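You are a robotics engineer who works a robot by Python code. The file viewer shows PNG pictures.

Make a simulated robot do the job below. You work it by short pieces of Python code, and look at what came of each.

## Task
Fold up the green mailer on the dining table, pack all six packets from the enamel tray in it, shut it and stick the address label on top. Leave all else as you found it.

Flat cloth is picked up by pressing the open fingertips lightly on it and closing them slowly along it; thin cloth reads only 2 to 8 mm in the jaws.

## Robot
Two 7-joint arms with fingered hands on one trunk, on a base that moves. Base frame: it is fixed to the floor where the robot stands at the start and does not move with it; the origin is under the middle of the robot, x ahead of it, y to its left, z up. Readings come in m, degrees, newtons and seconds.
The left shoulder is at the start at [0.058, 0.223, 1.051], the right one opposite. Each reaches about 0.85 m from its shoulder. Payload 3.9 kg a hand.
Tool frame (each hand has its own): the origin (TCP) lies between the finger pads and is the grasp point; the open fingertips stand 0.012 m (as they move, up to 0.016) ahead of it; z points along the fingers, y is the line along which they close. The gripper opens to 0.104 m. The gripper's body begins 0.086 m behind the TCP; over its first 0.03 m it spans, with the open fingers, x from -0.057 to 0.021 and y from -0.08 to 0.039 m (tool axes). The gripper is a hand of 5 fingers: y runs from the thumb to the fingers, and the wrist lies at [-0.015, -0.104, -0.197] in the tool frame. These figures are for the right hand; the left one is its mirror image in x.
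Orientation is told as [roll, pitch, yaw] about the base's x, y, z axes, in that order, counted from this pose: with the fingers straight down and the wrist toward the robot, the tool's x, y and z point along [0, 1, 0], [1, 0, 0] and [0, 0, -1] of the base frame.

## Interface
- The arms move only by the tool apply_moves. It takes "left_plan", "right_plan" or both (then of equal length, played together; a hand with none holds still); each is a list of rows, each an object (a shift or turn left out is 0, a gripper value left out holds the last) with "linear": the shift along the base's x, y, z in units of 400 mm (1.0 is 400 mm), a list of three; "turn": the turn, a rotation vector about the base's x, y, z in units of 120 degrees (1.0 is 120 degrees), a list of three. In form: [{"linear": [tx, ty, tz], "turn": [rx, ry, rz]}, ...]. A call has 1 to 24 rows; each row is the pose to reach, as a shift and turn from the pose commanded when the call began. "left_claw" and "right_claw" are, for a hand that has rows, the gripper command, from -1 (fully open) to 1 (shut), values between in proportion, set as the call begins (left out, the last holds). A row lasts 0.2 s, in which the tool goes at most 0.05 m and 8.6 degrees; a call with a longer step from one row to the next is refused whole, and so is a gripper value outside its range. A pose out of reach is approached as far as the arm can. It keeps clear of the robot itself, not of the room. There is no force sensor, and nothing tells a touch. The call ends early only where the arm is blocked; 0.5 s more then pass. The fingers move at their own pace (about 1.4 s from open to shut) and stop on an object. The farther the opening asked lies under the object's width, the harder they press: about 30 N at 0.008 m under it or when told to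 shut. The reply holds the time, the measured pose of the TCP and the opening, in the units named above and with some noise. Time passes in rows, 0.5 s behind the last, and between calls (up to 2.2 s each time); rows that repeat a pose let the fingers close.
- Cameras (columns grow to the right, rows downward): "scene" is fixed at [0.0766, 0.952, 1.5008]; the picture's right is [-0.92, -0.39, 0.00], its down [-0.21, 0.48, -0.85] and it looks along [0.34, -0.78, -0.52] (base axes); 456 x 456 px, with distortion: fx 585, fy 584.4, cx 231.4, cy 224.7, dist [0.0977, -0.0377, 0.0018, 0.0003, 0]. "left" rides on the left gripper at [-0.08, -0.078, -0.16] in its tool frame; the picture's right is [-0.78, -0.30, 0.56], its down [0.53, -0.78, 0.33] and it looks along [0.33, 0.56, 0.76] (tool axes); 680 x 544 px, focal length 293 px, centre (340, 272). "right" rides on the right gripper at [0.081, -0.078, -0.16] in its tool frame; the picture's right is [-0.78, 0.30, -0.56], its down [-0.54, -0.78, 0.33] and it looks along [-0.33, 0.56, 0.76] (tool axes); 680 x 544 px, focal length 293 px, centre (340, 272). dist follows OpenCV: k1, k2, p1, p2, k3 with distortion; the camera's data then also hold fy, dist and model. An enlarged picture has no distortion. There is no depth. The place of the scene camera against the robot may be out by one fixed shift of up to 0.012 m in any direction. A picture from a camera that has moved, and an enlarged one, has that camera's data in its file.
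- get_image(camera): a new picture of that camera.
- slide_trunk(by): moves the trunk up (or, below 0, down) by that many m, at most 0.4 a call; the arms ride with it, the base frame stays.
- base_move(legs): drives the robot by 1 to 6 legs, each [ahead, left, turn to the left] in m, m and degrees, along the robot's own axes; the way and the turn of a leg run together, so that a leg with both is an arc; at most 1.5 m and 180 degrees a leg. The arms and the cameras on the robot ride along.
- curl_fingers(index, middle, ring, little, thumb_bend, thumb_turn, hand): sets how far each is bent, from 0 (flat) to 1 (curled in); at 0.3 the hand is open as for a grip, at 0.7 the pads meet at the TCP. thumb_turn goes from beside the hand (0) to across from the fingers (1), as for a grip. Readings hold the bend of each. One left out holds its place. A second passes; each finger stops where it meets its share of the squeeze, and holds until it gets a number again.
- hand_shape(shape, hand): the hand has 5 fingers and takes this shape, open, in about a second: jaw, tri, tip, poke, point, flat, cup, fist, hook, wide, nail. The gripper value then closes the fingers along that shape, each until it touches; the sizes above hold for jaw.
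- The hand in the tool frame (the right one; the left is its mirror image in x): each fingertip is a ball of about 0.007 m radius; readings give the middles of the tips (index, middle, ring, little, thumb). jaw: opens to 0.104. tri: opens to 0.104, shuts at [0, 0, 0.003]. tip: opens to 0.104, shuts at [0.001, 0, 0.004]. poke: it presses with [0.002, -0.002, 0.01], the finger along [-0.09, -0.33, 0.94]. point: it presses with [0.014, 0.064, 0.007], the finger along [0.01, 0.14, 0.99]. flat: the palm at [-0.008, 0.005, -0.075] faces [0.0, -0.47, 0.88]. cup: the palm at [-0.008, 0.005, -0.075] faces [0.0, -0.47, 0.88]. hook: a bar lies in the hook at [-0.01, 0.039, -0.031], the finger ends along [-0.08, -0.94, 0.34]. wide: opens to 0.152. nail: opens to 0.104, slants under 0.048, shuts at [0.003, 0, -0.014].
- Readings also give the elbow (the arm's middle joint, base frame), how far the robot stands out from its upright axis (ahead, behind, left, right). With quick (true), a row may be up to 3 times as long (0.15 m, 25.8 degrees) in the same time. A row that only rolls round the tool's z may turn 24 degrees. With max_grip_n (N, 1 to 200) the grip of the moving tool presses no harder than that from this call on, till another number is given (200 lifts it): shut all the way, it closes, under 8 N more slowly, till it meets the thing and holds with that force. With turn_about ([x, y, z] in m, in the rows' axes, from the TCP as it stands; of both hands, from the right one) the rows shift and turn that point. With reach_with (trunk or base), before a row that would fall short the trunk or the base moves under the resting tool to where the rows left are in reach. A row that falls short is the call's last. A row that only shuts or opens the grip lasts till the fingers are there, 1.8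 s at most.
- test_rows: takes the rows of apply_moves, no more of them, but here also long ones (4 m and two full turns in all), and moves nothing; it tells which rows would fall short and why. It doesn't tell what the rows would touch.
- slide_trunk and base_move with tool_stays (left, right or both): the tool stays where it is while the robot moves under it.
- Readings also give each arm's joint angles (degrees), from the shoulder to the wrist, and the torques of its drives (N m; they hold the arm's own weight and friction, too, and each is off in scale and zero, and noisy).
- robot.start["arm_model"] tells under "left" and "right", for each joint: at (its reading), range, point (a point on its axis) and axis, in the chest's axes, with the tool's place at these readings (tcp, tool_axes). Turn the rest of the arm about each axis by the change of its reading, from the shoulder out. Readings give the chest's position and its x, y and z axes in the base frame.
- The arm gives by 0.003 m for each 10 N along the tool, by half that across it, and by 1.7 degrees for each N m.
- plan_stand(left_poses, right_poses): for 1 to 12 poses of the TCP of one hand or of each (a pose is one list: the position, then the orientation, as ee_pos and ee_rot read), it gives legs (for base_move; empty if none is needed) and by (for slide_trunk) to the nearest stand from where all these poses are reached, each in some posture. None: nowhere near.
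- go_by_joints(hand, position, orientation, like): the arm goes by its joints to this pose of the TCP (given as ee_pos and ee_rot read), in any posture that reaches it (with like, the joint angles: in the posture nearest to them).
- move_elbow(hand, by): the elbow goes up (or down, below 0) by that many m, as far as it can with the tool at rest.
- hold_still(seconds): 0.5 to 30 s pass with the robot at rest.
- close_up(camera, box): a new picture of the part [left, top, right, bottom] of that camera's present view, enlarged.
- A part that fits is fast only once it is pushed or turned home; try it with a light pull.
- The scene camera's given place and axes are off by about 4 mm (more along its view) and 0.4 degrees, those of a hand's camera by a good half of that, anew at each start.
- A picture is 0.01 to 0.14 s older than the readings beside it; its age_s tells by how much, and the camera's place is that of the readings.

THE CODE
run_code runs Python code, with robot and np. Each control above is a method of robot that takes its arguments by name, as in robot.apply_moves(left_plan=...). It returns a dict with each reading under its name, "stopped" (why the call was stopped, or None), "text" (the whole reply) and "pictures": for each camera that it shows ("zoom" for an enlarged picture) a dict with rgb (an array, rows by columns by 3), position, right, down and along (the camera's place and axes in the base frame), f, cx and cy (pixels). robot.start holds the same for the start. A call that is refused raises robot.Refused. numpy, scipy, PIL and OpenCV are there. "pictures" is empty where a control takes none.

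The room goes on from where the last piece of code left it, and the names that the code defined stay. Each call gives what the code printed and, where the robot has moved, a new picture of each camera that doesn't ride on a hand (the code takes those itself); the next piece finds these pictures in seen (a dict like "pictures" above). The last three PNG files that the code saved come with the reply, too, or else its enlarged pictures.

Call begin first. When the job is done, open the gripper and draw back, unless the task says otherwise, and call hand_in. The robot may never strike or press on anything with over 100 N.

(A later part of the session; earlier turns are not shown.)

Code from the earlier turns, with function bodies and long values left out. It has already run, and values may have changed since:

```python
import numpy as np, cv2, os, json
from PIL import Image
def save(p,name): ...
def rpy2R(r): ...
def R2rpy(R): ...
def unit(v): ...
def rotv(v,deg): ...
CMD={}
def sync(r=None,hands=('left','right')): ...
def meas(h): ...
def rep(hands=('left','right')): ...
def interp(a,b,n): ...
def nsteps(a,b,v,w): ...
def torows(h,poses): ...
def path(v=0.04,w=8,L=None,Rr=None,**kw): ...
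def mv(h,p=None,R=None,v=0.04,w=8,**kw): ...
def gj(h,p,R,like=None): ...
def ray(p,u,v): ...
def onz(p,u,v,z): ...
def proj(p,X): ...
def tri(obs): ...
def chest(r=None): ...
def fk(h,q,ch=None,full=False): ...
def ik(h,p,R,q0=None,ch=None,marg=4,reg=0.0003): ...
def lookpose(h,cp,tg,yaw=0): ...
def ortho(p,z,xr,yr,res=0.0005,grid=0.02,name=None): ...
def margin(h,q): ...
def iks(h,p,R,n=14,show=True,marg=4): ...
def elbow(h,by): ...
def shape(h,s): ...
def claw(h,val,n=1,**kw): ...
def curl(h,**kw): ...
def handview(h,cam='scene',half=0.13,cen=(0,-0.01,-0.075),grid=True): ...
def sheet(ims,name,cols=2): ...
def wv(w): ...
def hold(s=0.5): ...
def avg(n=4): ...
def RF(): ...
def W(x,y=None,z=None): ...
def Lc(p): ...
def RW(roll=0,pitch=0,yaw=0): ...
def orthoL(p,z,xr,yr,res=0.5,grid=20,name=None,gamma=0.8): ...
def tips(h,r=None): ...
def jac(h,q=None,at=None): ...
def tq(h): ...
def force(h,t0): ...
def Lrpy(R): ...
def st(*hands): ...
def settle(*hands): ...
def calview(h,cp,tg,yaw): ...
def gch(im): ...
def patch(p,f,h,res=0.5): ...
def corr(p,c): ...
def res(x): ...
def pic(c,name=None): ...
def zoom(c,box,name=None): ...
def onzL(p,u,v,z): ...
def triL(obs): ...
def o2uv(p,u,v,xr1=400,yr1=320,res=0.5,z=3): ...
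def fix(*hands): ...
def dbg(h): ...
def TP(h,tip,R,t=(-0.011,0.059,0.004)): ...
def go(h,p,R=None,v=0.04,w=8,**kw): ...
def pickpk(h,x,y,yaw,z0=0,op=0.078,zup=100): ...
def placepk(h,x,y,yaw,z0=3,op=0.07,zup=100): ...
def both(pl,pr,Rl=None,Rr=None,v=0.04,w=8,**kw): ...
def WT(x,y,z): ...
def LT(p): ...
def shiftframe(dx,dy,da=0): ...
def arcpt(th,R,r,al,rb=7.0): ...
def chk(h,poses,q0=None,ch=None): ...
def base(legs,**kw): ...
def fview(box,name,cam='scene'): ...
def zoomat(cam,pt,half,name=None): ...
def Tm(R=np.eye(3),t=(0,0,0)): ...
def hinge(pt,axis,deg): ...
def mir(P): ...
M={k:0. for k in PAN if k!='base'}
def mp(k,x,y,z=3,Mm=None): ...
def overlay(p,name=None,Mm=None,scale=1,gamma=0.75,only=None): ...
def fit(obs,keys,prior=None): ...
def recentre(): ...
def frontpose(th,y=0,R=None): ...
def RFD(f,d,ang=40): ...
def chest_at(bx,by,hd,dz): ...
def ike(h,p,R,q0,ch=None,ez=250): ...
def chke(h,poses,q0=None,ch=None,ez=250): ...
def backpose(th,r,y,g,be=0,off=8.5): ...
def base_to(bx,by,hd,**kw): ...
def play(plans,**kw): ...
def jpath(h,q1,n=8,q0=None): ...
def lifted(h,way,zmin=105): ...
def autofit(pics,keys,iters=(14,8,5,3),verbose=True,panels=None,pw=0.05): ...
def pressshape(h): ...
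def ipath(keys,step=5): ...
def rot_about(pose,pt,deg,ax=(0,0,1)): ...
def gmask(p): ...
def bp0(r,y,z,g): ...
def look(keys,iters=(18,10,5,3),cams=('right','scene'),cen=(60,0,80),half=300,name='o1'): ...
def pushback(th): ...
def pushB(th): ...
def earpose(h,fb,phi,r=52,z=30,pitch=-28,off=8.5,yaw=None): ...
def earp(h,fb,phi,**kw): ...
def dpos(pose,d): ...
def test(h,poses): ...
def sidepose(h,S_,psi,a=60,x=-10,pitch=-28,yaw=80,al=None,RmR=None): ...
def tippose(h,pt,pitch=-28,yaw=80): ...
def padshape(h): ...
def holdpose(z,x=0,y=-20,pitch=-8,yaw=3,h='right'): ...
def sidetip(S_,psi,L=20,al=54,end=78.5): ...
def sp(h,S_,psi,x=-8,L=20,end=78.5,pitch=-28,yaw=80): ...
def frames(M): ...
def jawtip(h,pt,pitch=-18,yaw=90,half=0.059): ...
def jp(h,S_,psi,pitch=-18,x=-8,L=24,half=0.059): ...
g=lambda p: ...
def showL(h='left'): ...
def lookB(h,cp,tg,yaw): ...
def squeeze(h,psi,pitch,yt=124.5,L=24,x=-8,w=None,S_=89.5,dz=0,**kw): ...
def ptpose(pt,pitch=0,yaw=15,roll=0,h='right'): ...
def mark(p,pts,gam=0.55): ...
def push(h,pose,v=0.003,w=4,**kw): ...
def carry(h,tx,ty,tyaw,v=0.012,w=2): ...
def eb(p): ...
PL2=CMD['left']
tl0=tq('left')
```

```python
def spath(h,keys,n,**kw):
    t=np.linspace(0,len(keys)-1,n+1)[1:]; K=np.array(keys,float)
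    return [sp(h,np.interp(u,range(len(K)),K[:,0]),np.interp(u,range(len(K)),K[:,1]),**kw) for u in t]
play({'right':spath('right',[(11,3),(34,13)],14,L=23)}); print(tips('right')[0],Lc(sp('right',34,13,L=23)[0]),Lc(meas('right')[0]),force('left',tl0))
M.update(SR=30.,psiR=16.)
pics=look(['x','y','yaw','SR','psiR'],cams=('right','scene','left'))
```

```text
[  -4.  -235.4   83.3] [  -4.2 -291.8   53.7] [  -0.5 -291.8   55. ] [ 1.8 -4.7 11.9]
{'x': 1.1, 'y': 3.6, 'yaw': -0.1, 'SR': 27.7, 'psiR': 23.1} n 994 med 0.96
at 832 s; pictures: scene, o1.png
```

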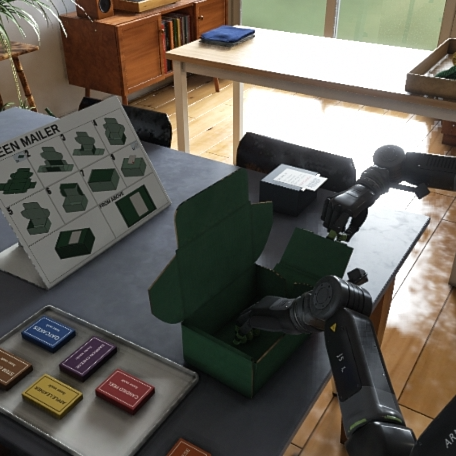

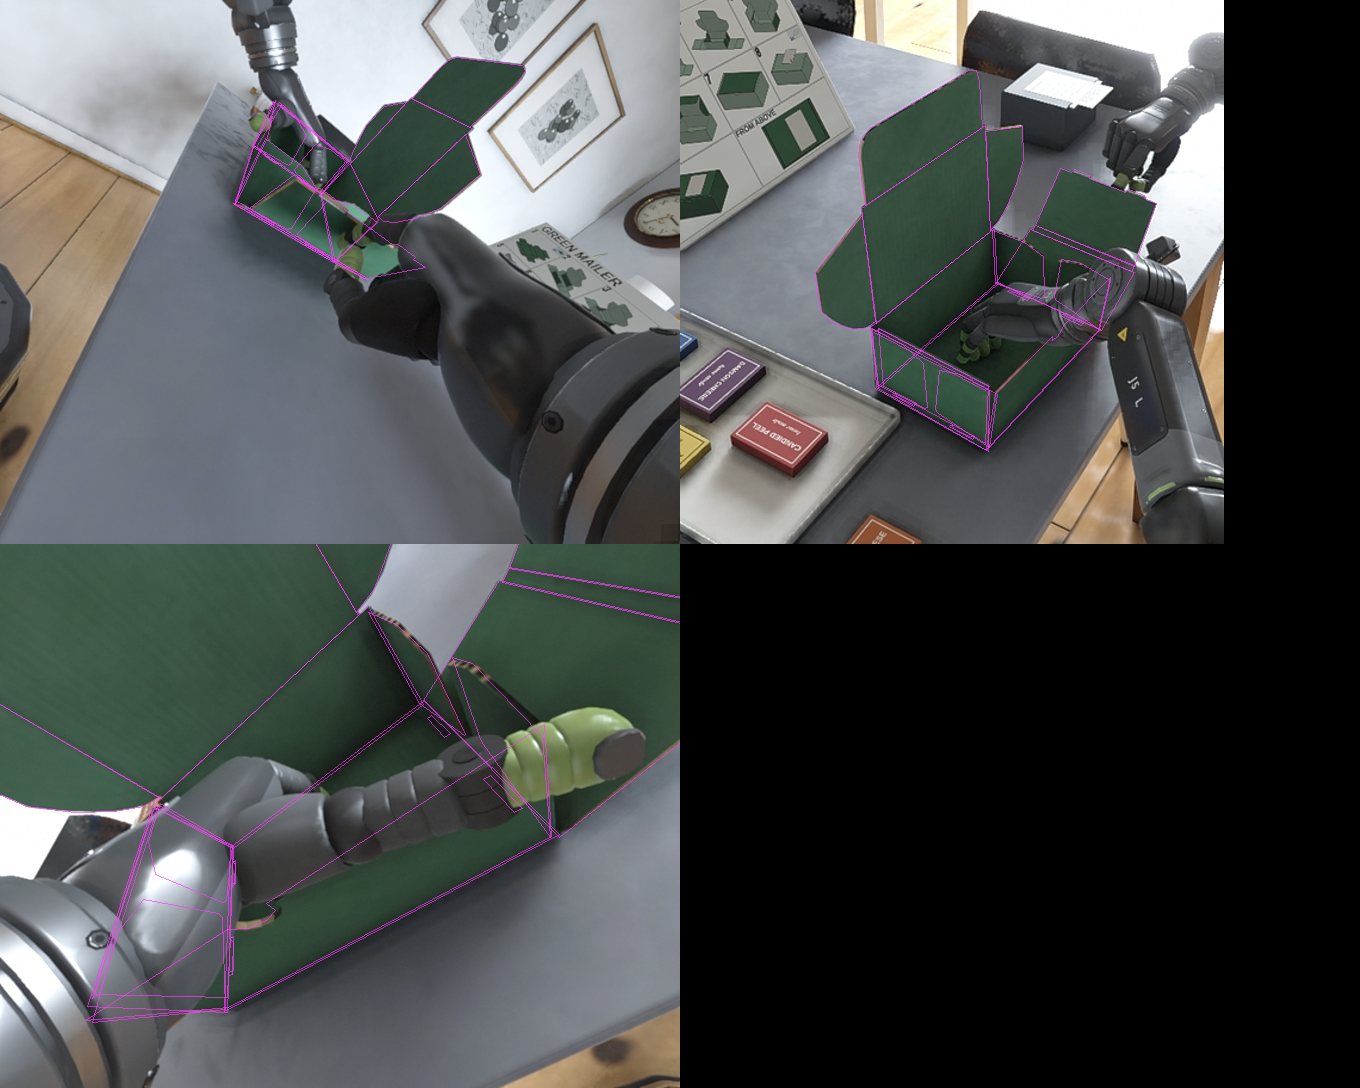

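```python
recentre()
play({'right':spath('right',[(34,13),(60,21)],12,L=25)}); print(tips('right')[0],force('left',tl0))
M.update(SR=55.,psiR=28.)
pics=look(['x','y','yaw','SR','psiR'],cams=('right','scene'),name='o2')
play({'right':spath('right',[(60,21),(89,32)],14,L=25)}); print(tips('right')[0],force('left',tl0))
M.update(SR=85.,psiR=36.)
pics=look(['x','y','yaw','SR','psiR'],cams=('right','scene','left'))
```

```text
frame in table coords [-47.7 166.8   0. ] -5.447172668968134
[  -3.9 -174.4  130.9] [-0.2 -2.  12.9]
{'x': 0.2, 'y': 0.2, 'yaw': 0.0, 'SR': 61.1, 'psiR': 19.4} n 719 med 0.91
[ -6.  -94.3 138.2] [-0.8 -2.2 12.5]
{'x': 0.2, 'y': 0.1, 'yaw': -0.0, 'SR': 90.8, 'psiR': 27.8} n 775 med 1.03
at 838 s; pictures: scene, o2.png, o1.png
```

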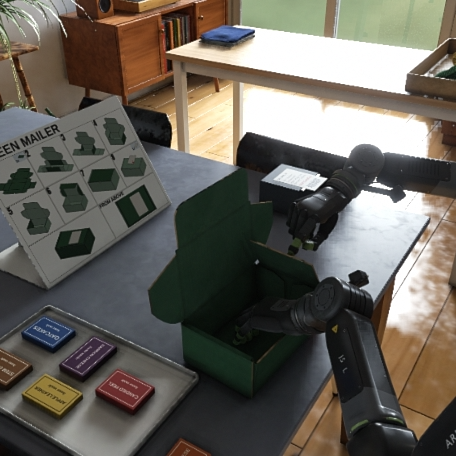

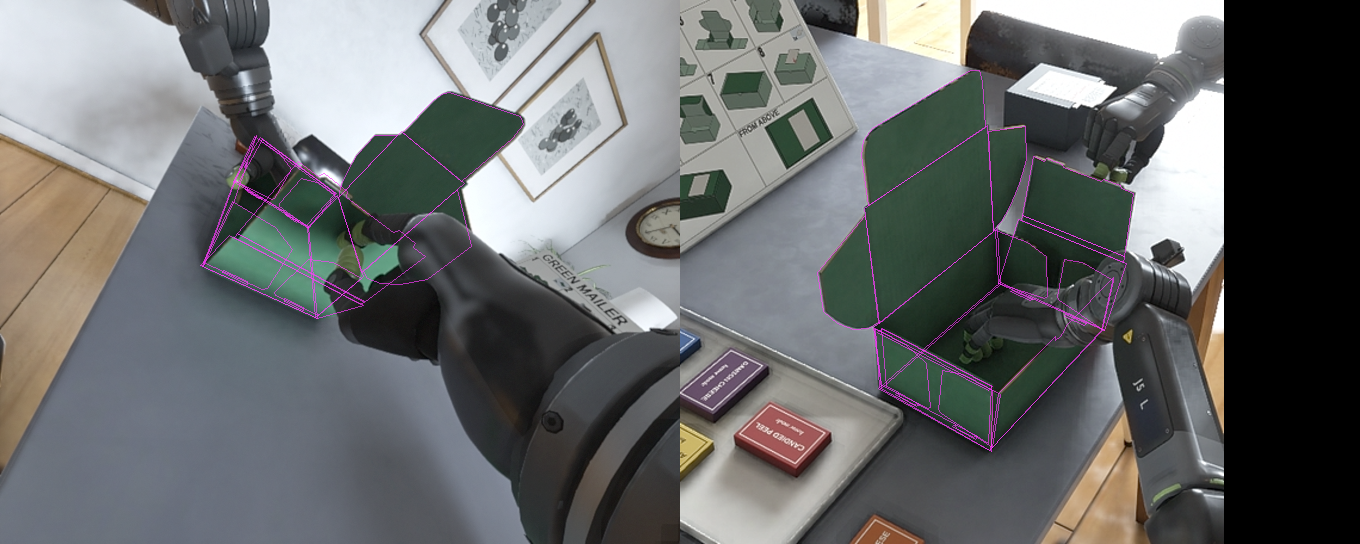

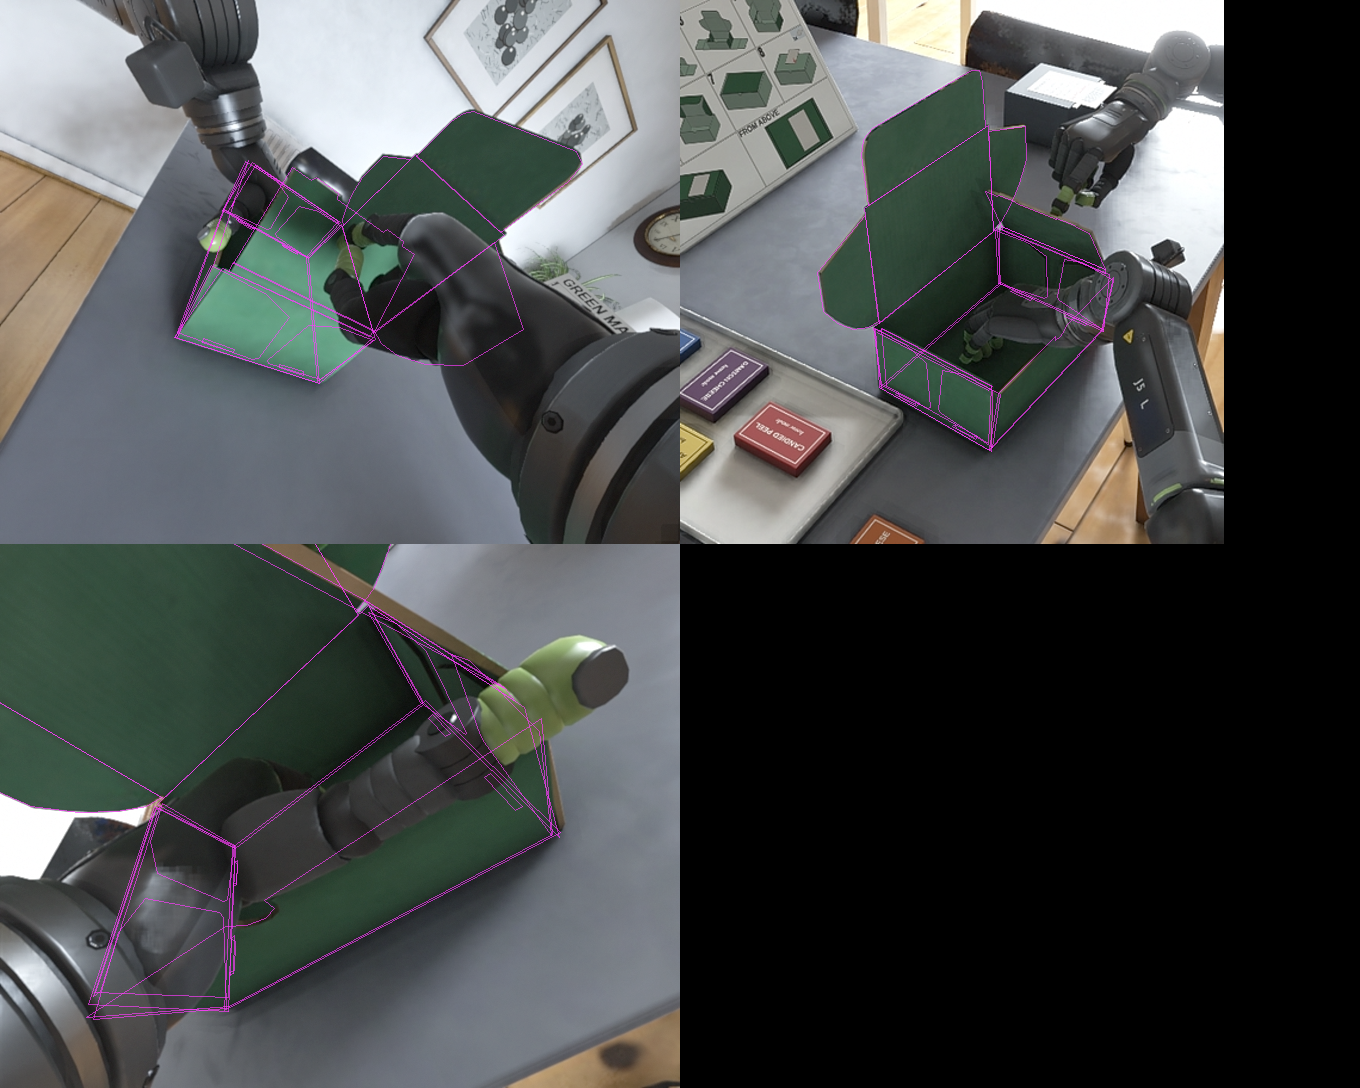

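```python
print(tips('left')[:3])
play({'right':spath('right',[(89,32),(60,18),(48,8)],14,L=25)})
M.update(SR=55.,psiR=12.)
path(L=[dpos(CMD['left'],(0,0,16))],v=0.005)
pics=look(['x','y','yaw','SR','psiR'],cams=('right','scene'),name='o2'); recentre()
path(L=[holdpose(20,10,30,-8,yaw=8,h='left')],v=0.012); fix('left'); tl0=tq('left')
for z in (8,3,1):
    path(L=[holdpose(z,10,30,-8,yaw=8,h='left')],v=0.004); print(z,tips('left')[:3,2],force('left',tl0))
pics=look(['x','y','yaw','SR','psiR'],cams=('right','scene','left'))
```

```text
[[  9.9 -13.7  10.2]
 [ 11.9   5.   10.8]
 [ 14.   19.7  14.6]]
{'x': 0.2, 'y': 0.1, 'yaw': -0.1, 'SR': 55.1, 'psiR': 8.1} n 718 med 0.73
frame in table coords [-47.5 166.9   0. ] -5.536641177221162
8 [ 9.8 10.7 14.5] [1.  0.7 1.9]
3 [10.   9.9 14.7] [-0.2  1.4 10.3]
1 [10.  11.5 14.7] [-2.2  1.4 11.9]
{'x': -0.4, 'y': 0.3, 'yaw': 0.0, 'SR': 56.8, 'psiR': 2.5} n 857 med 0.95
at 847 s; pictures: scene, o2.png, o1.png
```

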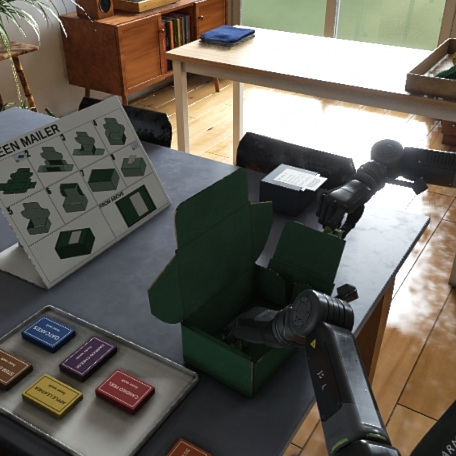

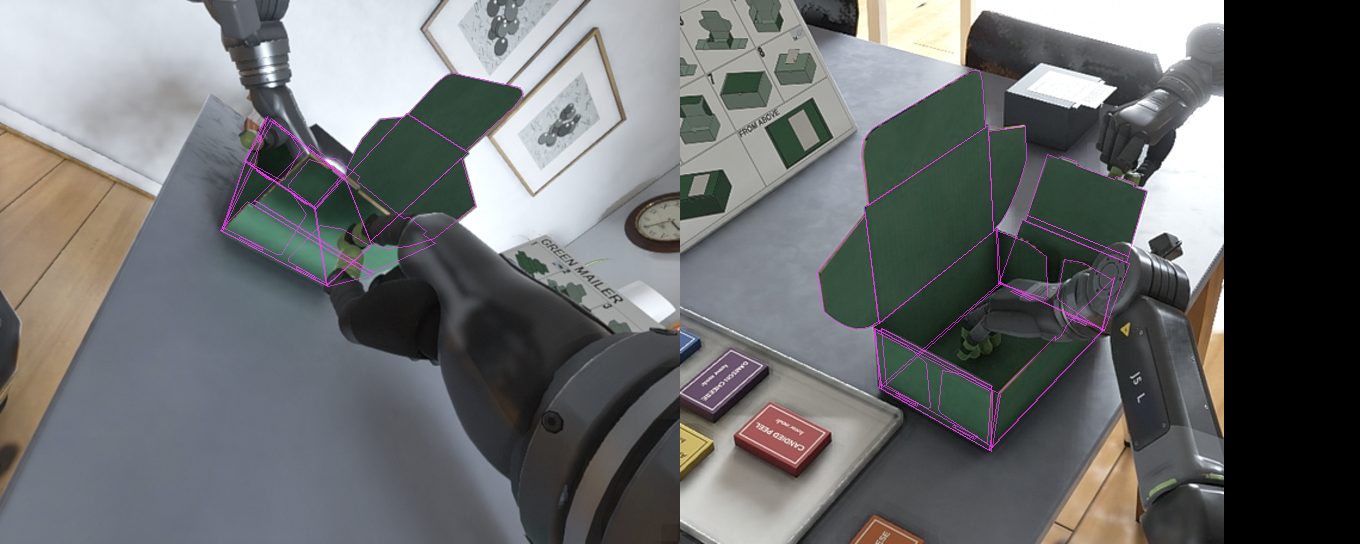

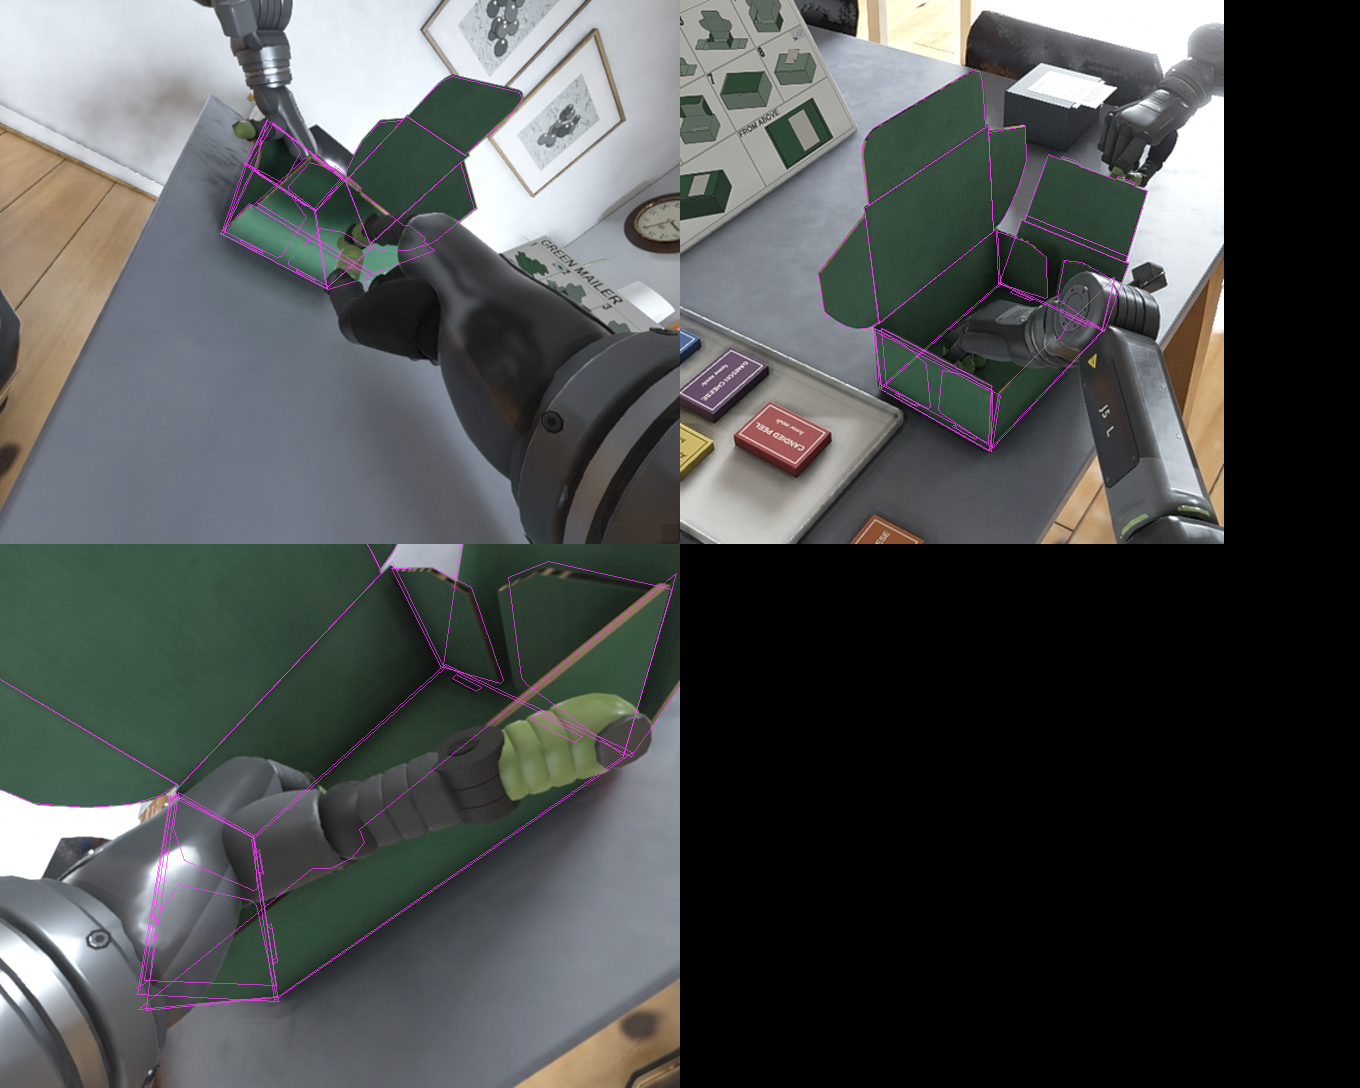

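```python
play({'right':spath('right',[(48,8),(62,18),(89,32)],14,L=25)})
play({'right':spath('right',[(89,32),(90,65)],8,L=24)}); print(tips('right')[0],force('left',tl0))
M.update(SR=90.,psiR=62.)
pics=look(['x','y','yaw','SR','psiR'],cams=('right','scene'),name='o2')
play({'right':spath('right',[(90,65),(90,100)],9,L=23)}); print(tips('right')[0],force('left',tl0))
M.update(SR=90.,psiR=98.)
pics=look(['x','y','yaw','SR','psiR'],cams=('right','scene','left'))
```

```text
[ -6.4 -64.3 120.7] [-1.8  2.9 13.1]
{'x': -0.6, 'y': 0.3, 'yaw': 0.2, 'SR': 88.0, 'psiR': 59.8} n 818 med 1.08
[ -4.6 -53.1  93.5] [-0.7  3.1 12.1]
{'x': 0.0, 'y': -0.0, 'yaw': 0.1, 'SR': 89.7, 'psiR': 123.3} n 940 med 1.2
at 855 s; pictures: scene, o2.png, o1.png
```

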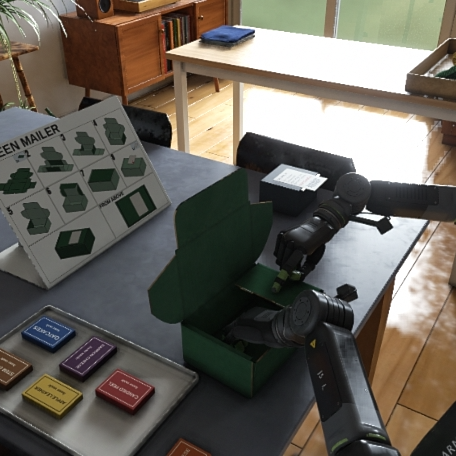

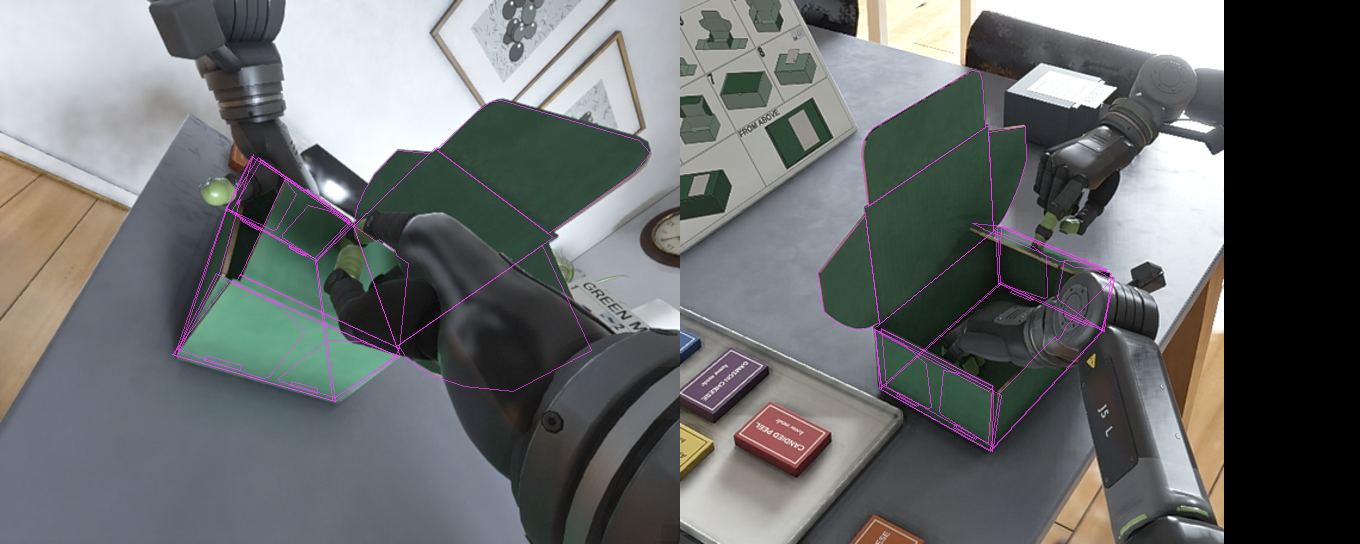

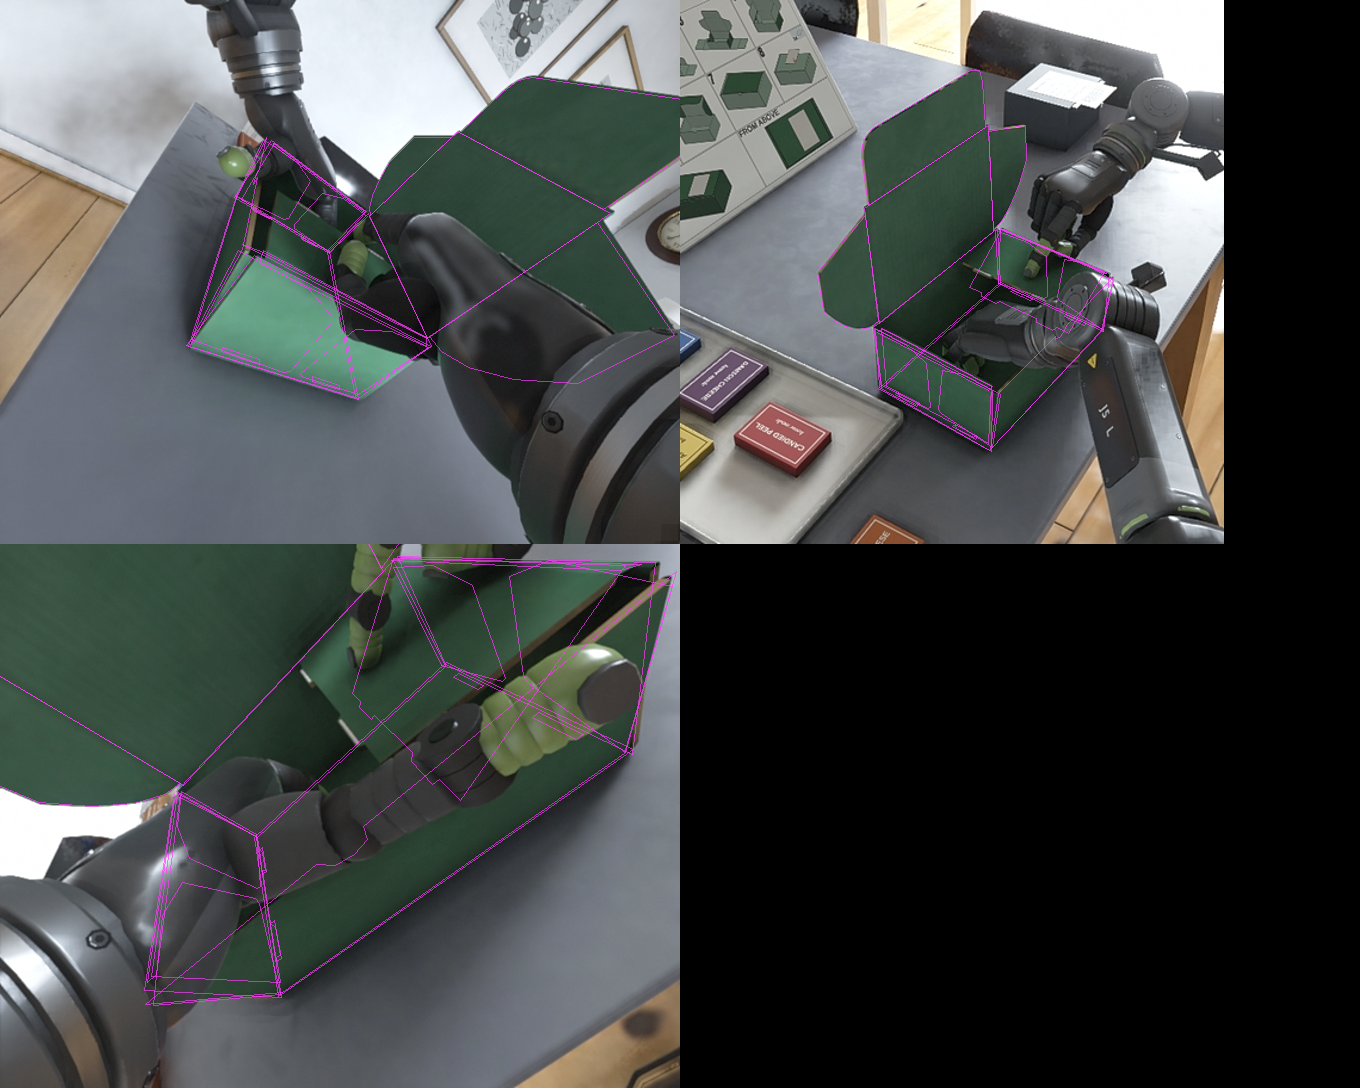

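```python
play({'right':spath('right',[(90,100),(88,62),(78,48),(66,40)],14,L=23)})
path(Rr=[dpos(CMD['right'],(-10,-35,40))],v=0.02); shape('right','jaw')
M.update(SR=66.,psiR=55.)
pics=look(['SR','psiR'],cams=('right','scene','left'),iters=(24,14,8,4))
```

```text
{'SR': 69.7, 'psiR': 49.3} n 910 med 1.0
at 860 s; pictures: scene, o1.png
```

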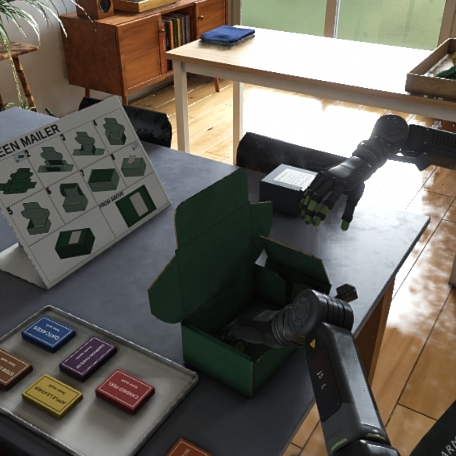

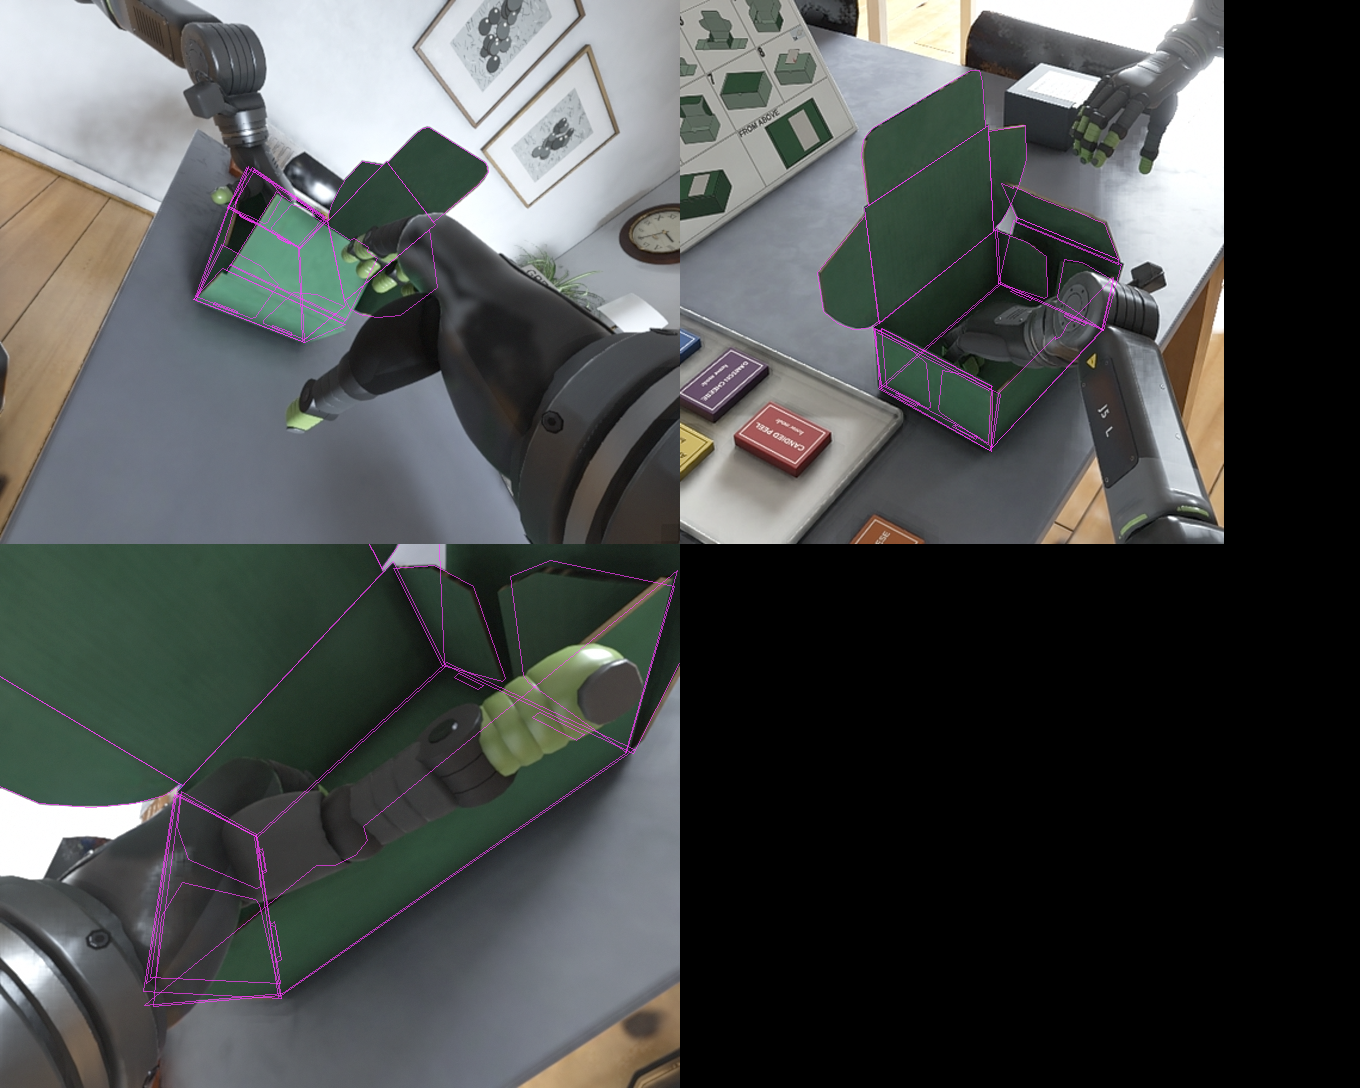

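```python
def jpth(h,keys,n):
    t=np.linspace(0,len(keys)-1,n+1)[1:]; K=np.array(keys,float); f=lambda u,j:np.interp(u,range(len(K)),K[:,j])
    return [jp(h,f(u,0),f(u,1),pitch=f(u,2),L=f(u,3)) for u in t]
claw('right',-1,n=2)
path(Rr=[jp('right',60,44,L=27)],v=0.02); fix('right'); print(tips('right'))
play({'right':jpth('right',[(60,44,-18,27),(72,50,-18,27),(89,64,-18,27),(90,98,-16,26)],20)}); showL('right'); print(force('left',tl0))
M.update(SR=90.,psiR=96.); pics=look([],cams=('right','left'),name='o2')
play({'right':jpth('right',[(90,98,-16,26),(90,126,-12,20)],9)}); showL('right'); print(force('left',tl0))
M.update(SR=90.,psiR=124.); pics=look(['x','y','yaw','SR','psiR'],cams=('right','scene','left'),iters=(10,6,4))
```

```text
[[ -15.  -150.1  131.3]
 [   1.9 -148.6  131. ]
 [  17.4 -149.7  134.8]
 [  32.2 -158.2  151.5]
 [  -8.8 -261.5   96. ]]
w 0.0963 tcp [ -11.4 -112.3   77.6] index [-16.7 -56.   90.9] mid [ -0.5 -53.7  90.5] ring [ 15.7 -55.5  94.4] thumb [ -10.9 -168.3   58.9]
[-1.5  2.4 12.3]
w 0.0964 tcp [ -10.3 -113.6   50.1] index [-16.2 -55.5  59.6] mid [  0.6 -54.2  58.7] ring [ 16.8 -55.8  62.7] thumb [ -10.  -170.8   35.5]
[-0.6  1.7 11.9]
{'x': 0.0, 'y': -0.2, 'yaw': 0.0, 'SR': 89.3, 'psiR': 126.0} n 807 med 1.06
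at 871 s; pictures: scene, o2.png, o1.png
```

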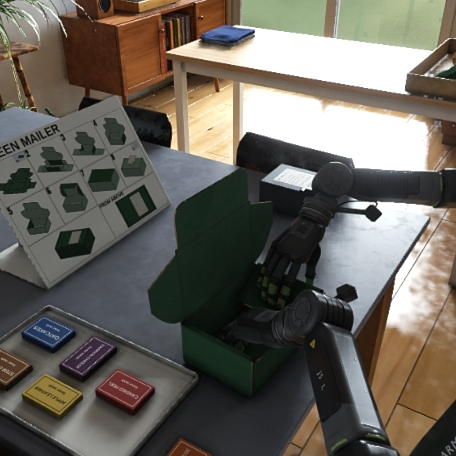

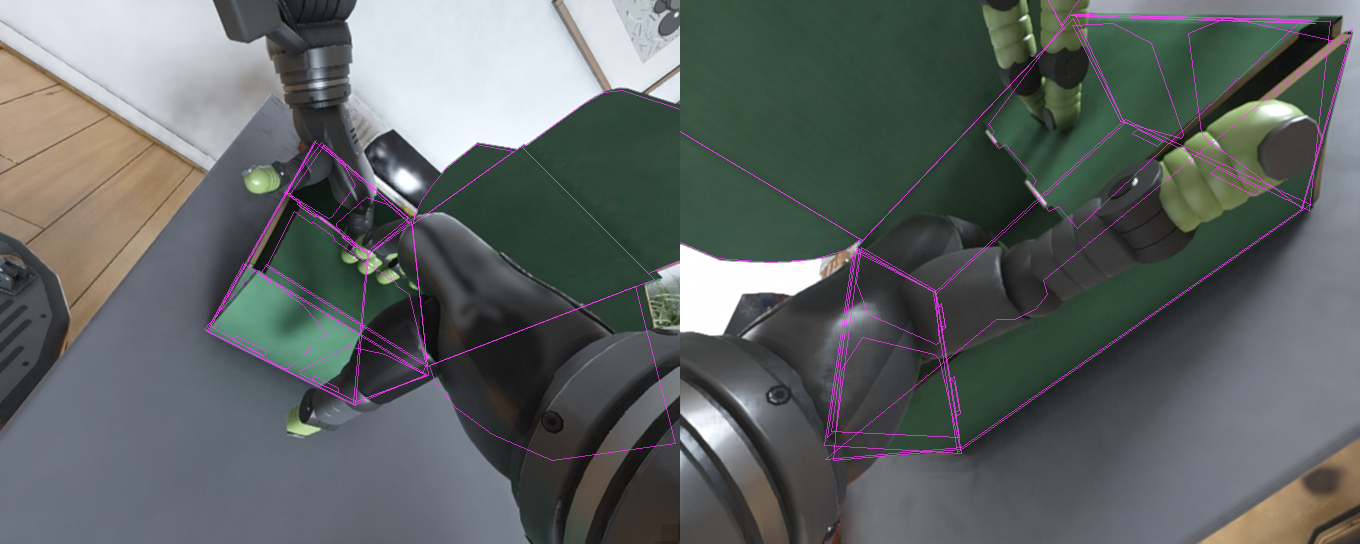

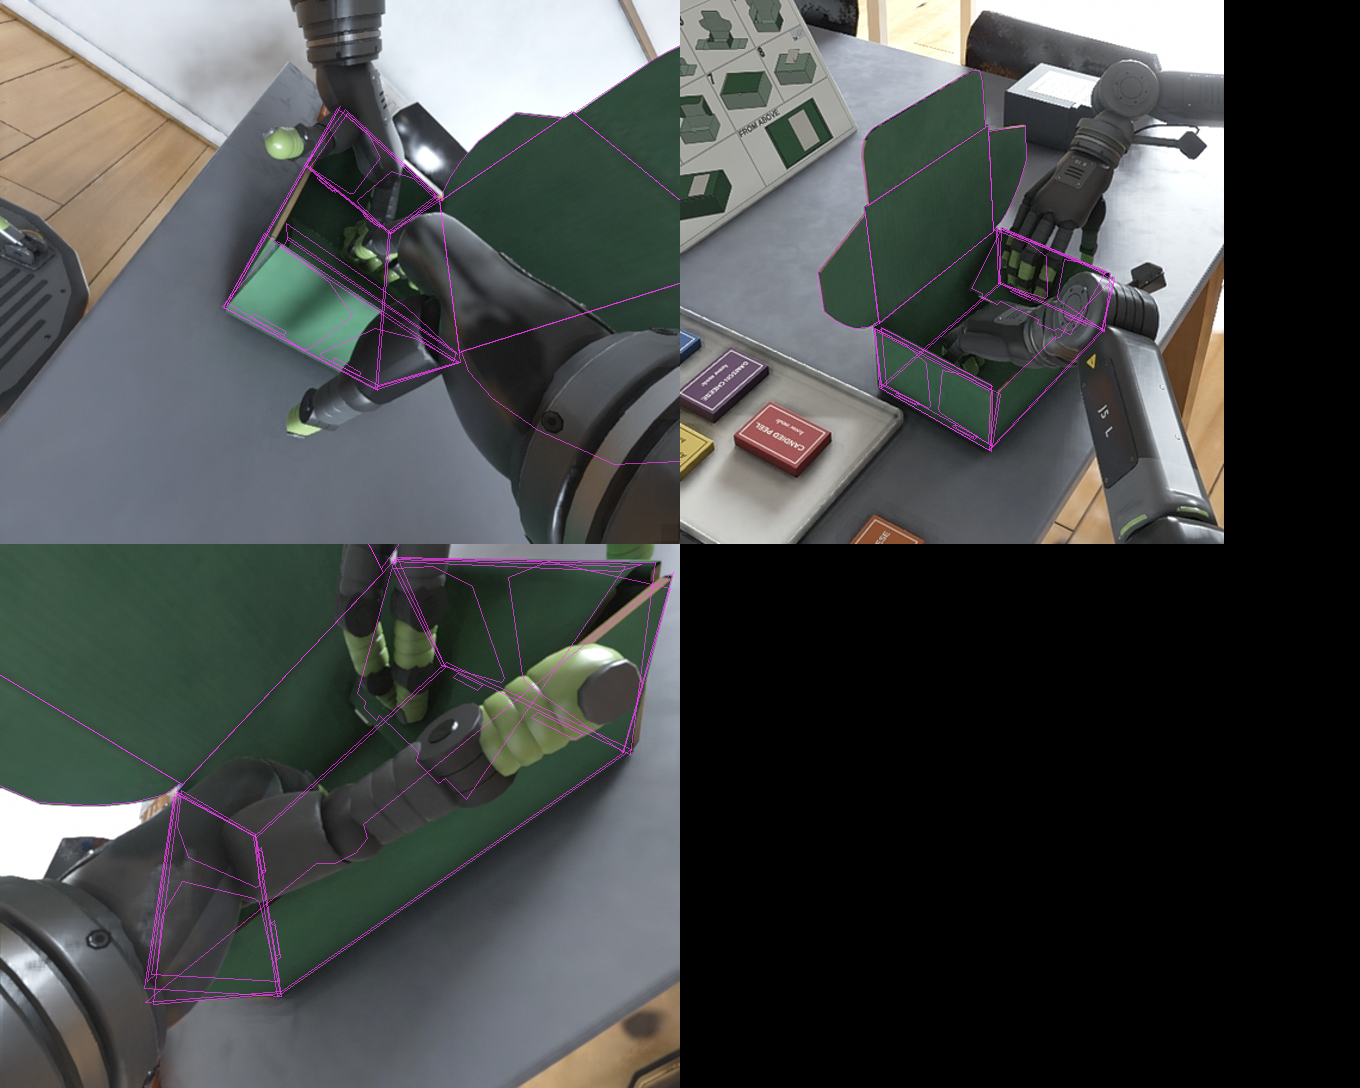

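```python
squeeze('right',127,-11,yt=148,L=20)
squeeze('right',130,-9,yt=130,L=19)
squeeze('right',139,-6,yt=127,L=17)
squeeze('right',149,-2,yt=126,L=14)
squeeze('right',158,2,yt=126,L=12)
print(force('left',tl0))
M.update(SR=90.,psiR=158.); pics=look([],cams=('right','scene','left'))
z6=zoomat('right',(-64,-110,84),14); Image.fromarray(g(z6)).save('o2.png')
```

```text
127 w 81 0.091 index [-16.2 -50.2  60.4] mid [  1.7 -53.8  59.1] thumb [ -10.4 -151.8   41.3]
130 w 61 0.0779 index [-15.8 -47.2  56.8] mid [  1.2 -47.5  57. ] thumb [ -10.9 -134.3   44. ]
139 w 54 0.0634 index [-15.9 -53.   46.8] mid [  0.7 -52.6  47.4] thumb [ -11.9 -128.3   39.7]
149 w 46 0.0472 index [-16.1 -63.1  35.9] mid [  0.7 -63.1  35.9] thumb [ -12.2 -121.4   34.8]
158 w 39 0.0412 index [-15.6 -71.8  27.9] mid [  1.3 -70.8  28.4] thumb [ -11.4 -121.4   30.7]
[-0.2  1.6 12. ]
at 877 s; pictures: scene, o1.png, o2.png
```

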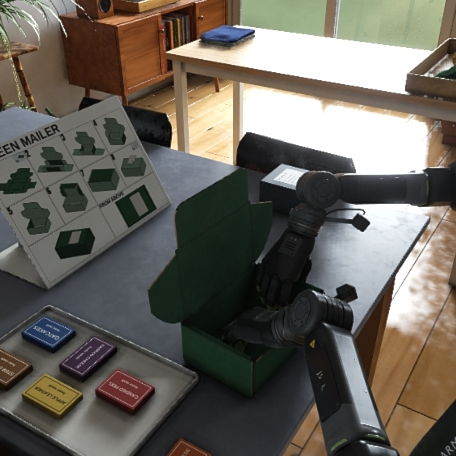

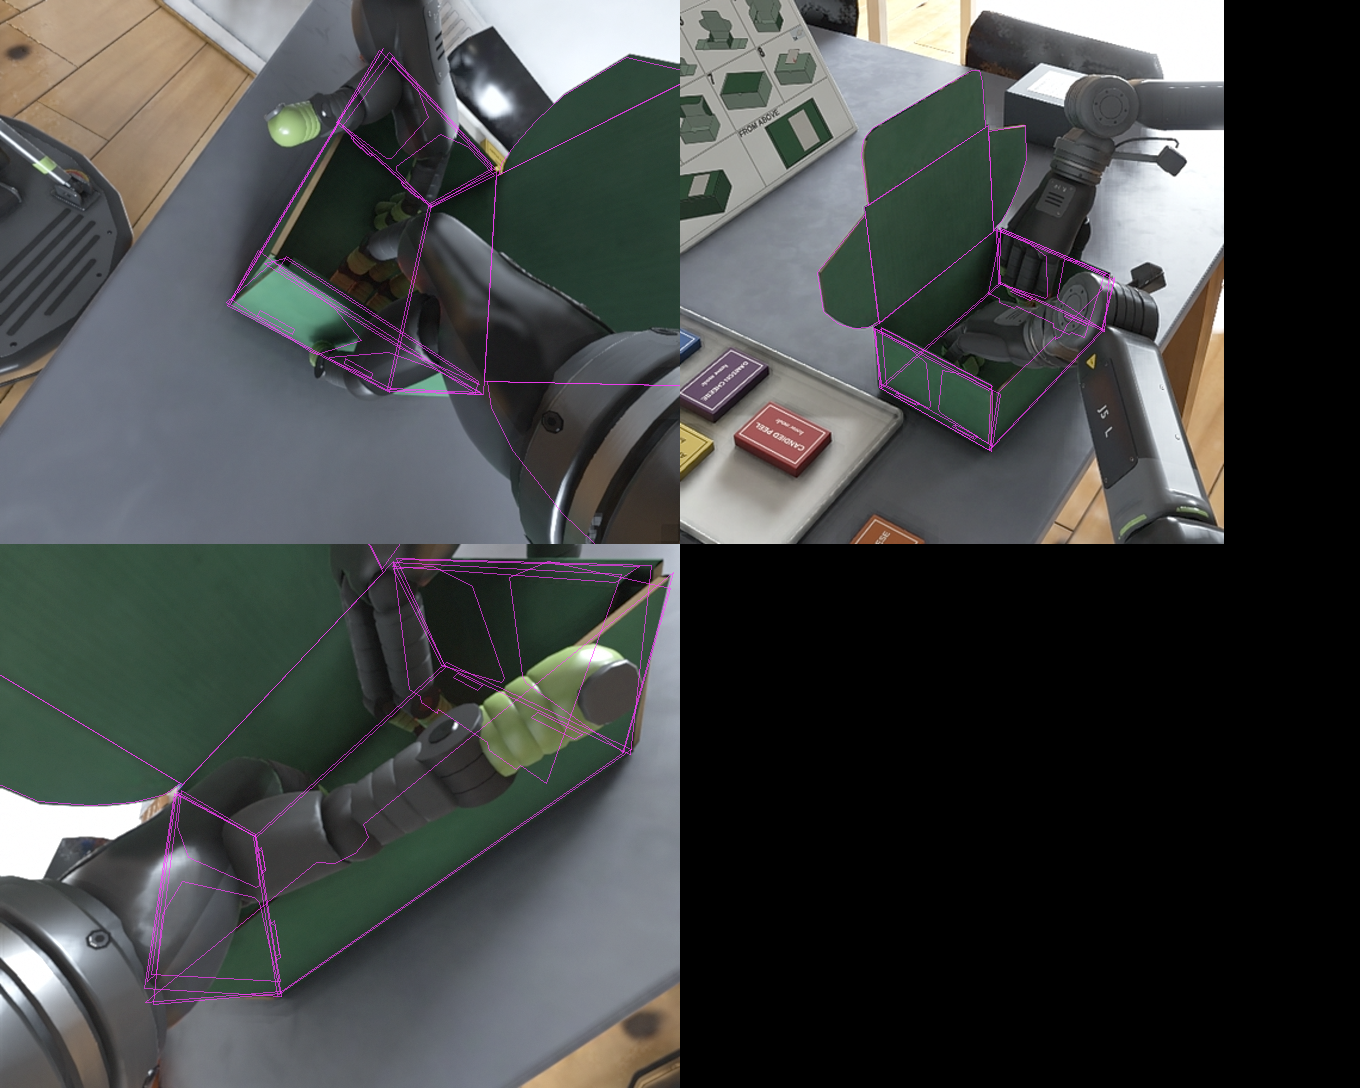

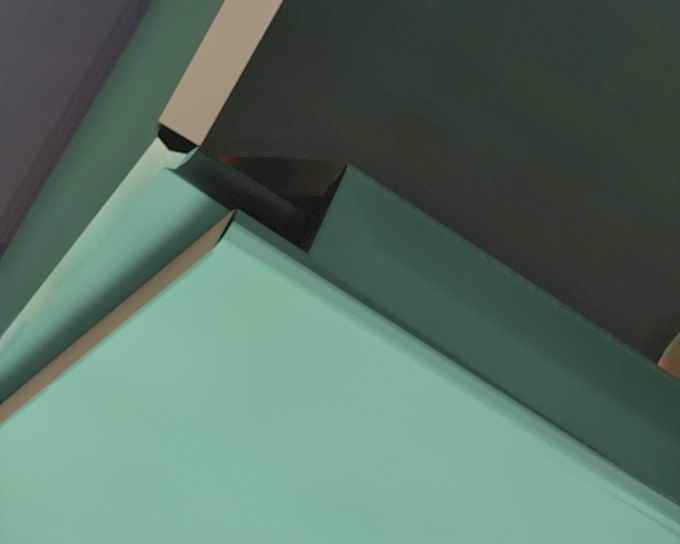

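```python
squeeze('right',164,4,yt=125,L=11)
path(L=[dpos(CMD['left'],(0,0,15))],v=0.006); path(L=[dpos(CMD['left'],(0,0,120))],v=0.03); shape('left','point')
VL=(W(-15,95,120),RW(-8,-14,-81.3))
path(L=[(W(-40,70,150),RW(-4,-10,-45)),VL],v=0.035); print(tips('left'))
z1=zoomat('left',(-38,-100,5),30); z5=zoomat('left',(-64,-108,84),14); z6=zoomat('right',(-64,-108,84),14); z7=zoomat('left',(0,-104,30),90)
sheet([g(z1),g(z7),g(z5),g(z6)],'o1'); showL('right')
```

```text
164 w 32 0.0319 index [-15.5 -81.8  21.7] mid [  1.6 -81.1  21.7] thumb [ -10.7 -122.8   27.3]
[[-20.1  35.2 138.2]
 [ -1.2 119.7 172.4]
 [ 14.6 125.3 174.7]
 [ 27.4 128.8 178. ]
 [-25.   71.8 156.6]]
w 0.0323 tcp [  -9.9 -102.6   25.6] index [-16.2 -78.8  20.5] mid [  1.8 -79.4  19.5] ring [ 17.8 -78.7  23. ] thumb [  -9.9 -123.4   24.5]
at 884 s; pictures: scene, o1.png
```

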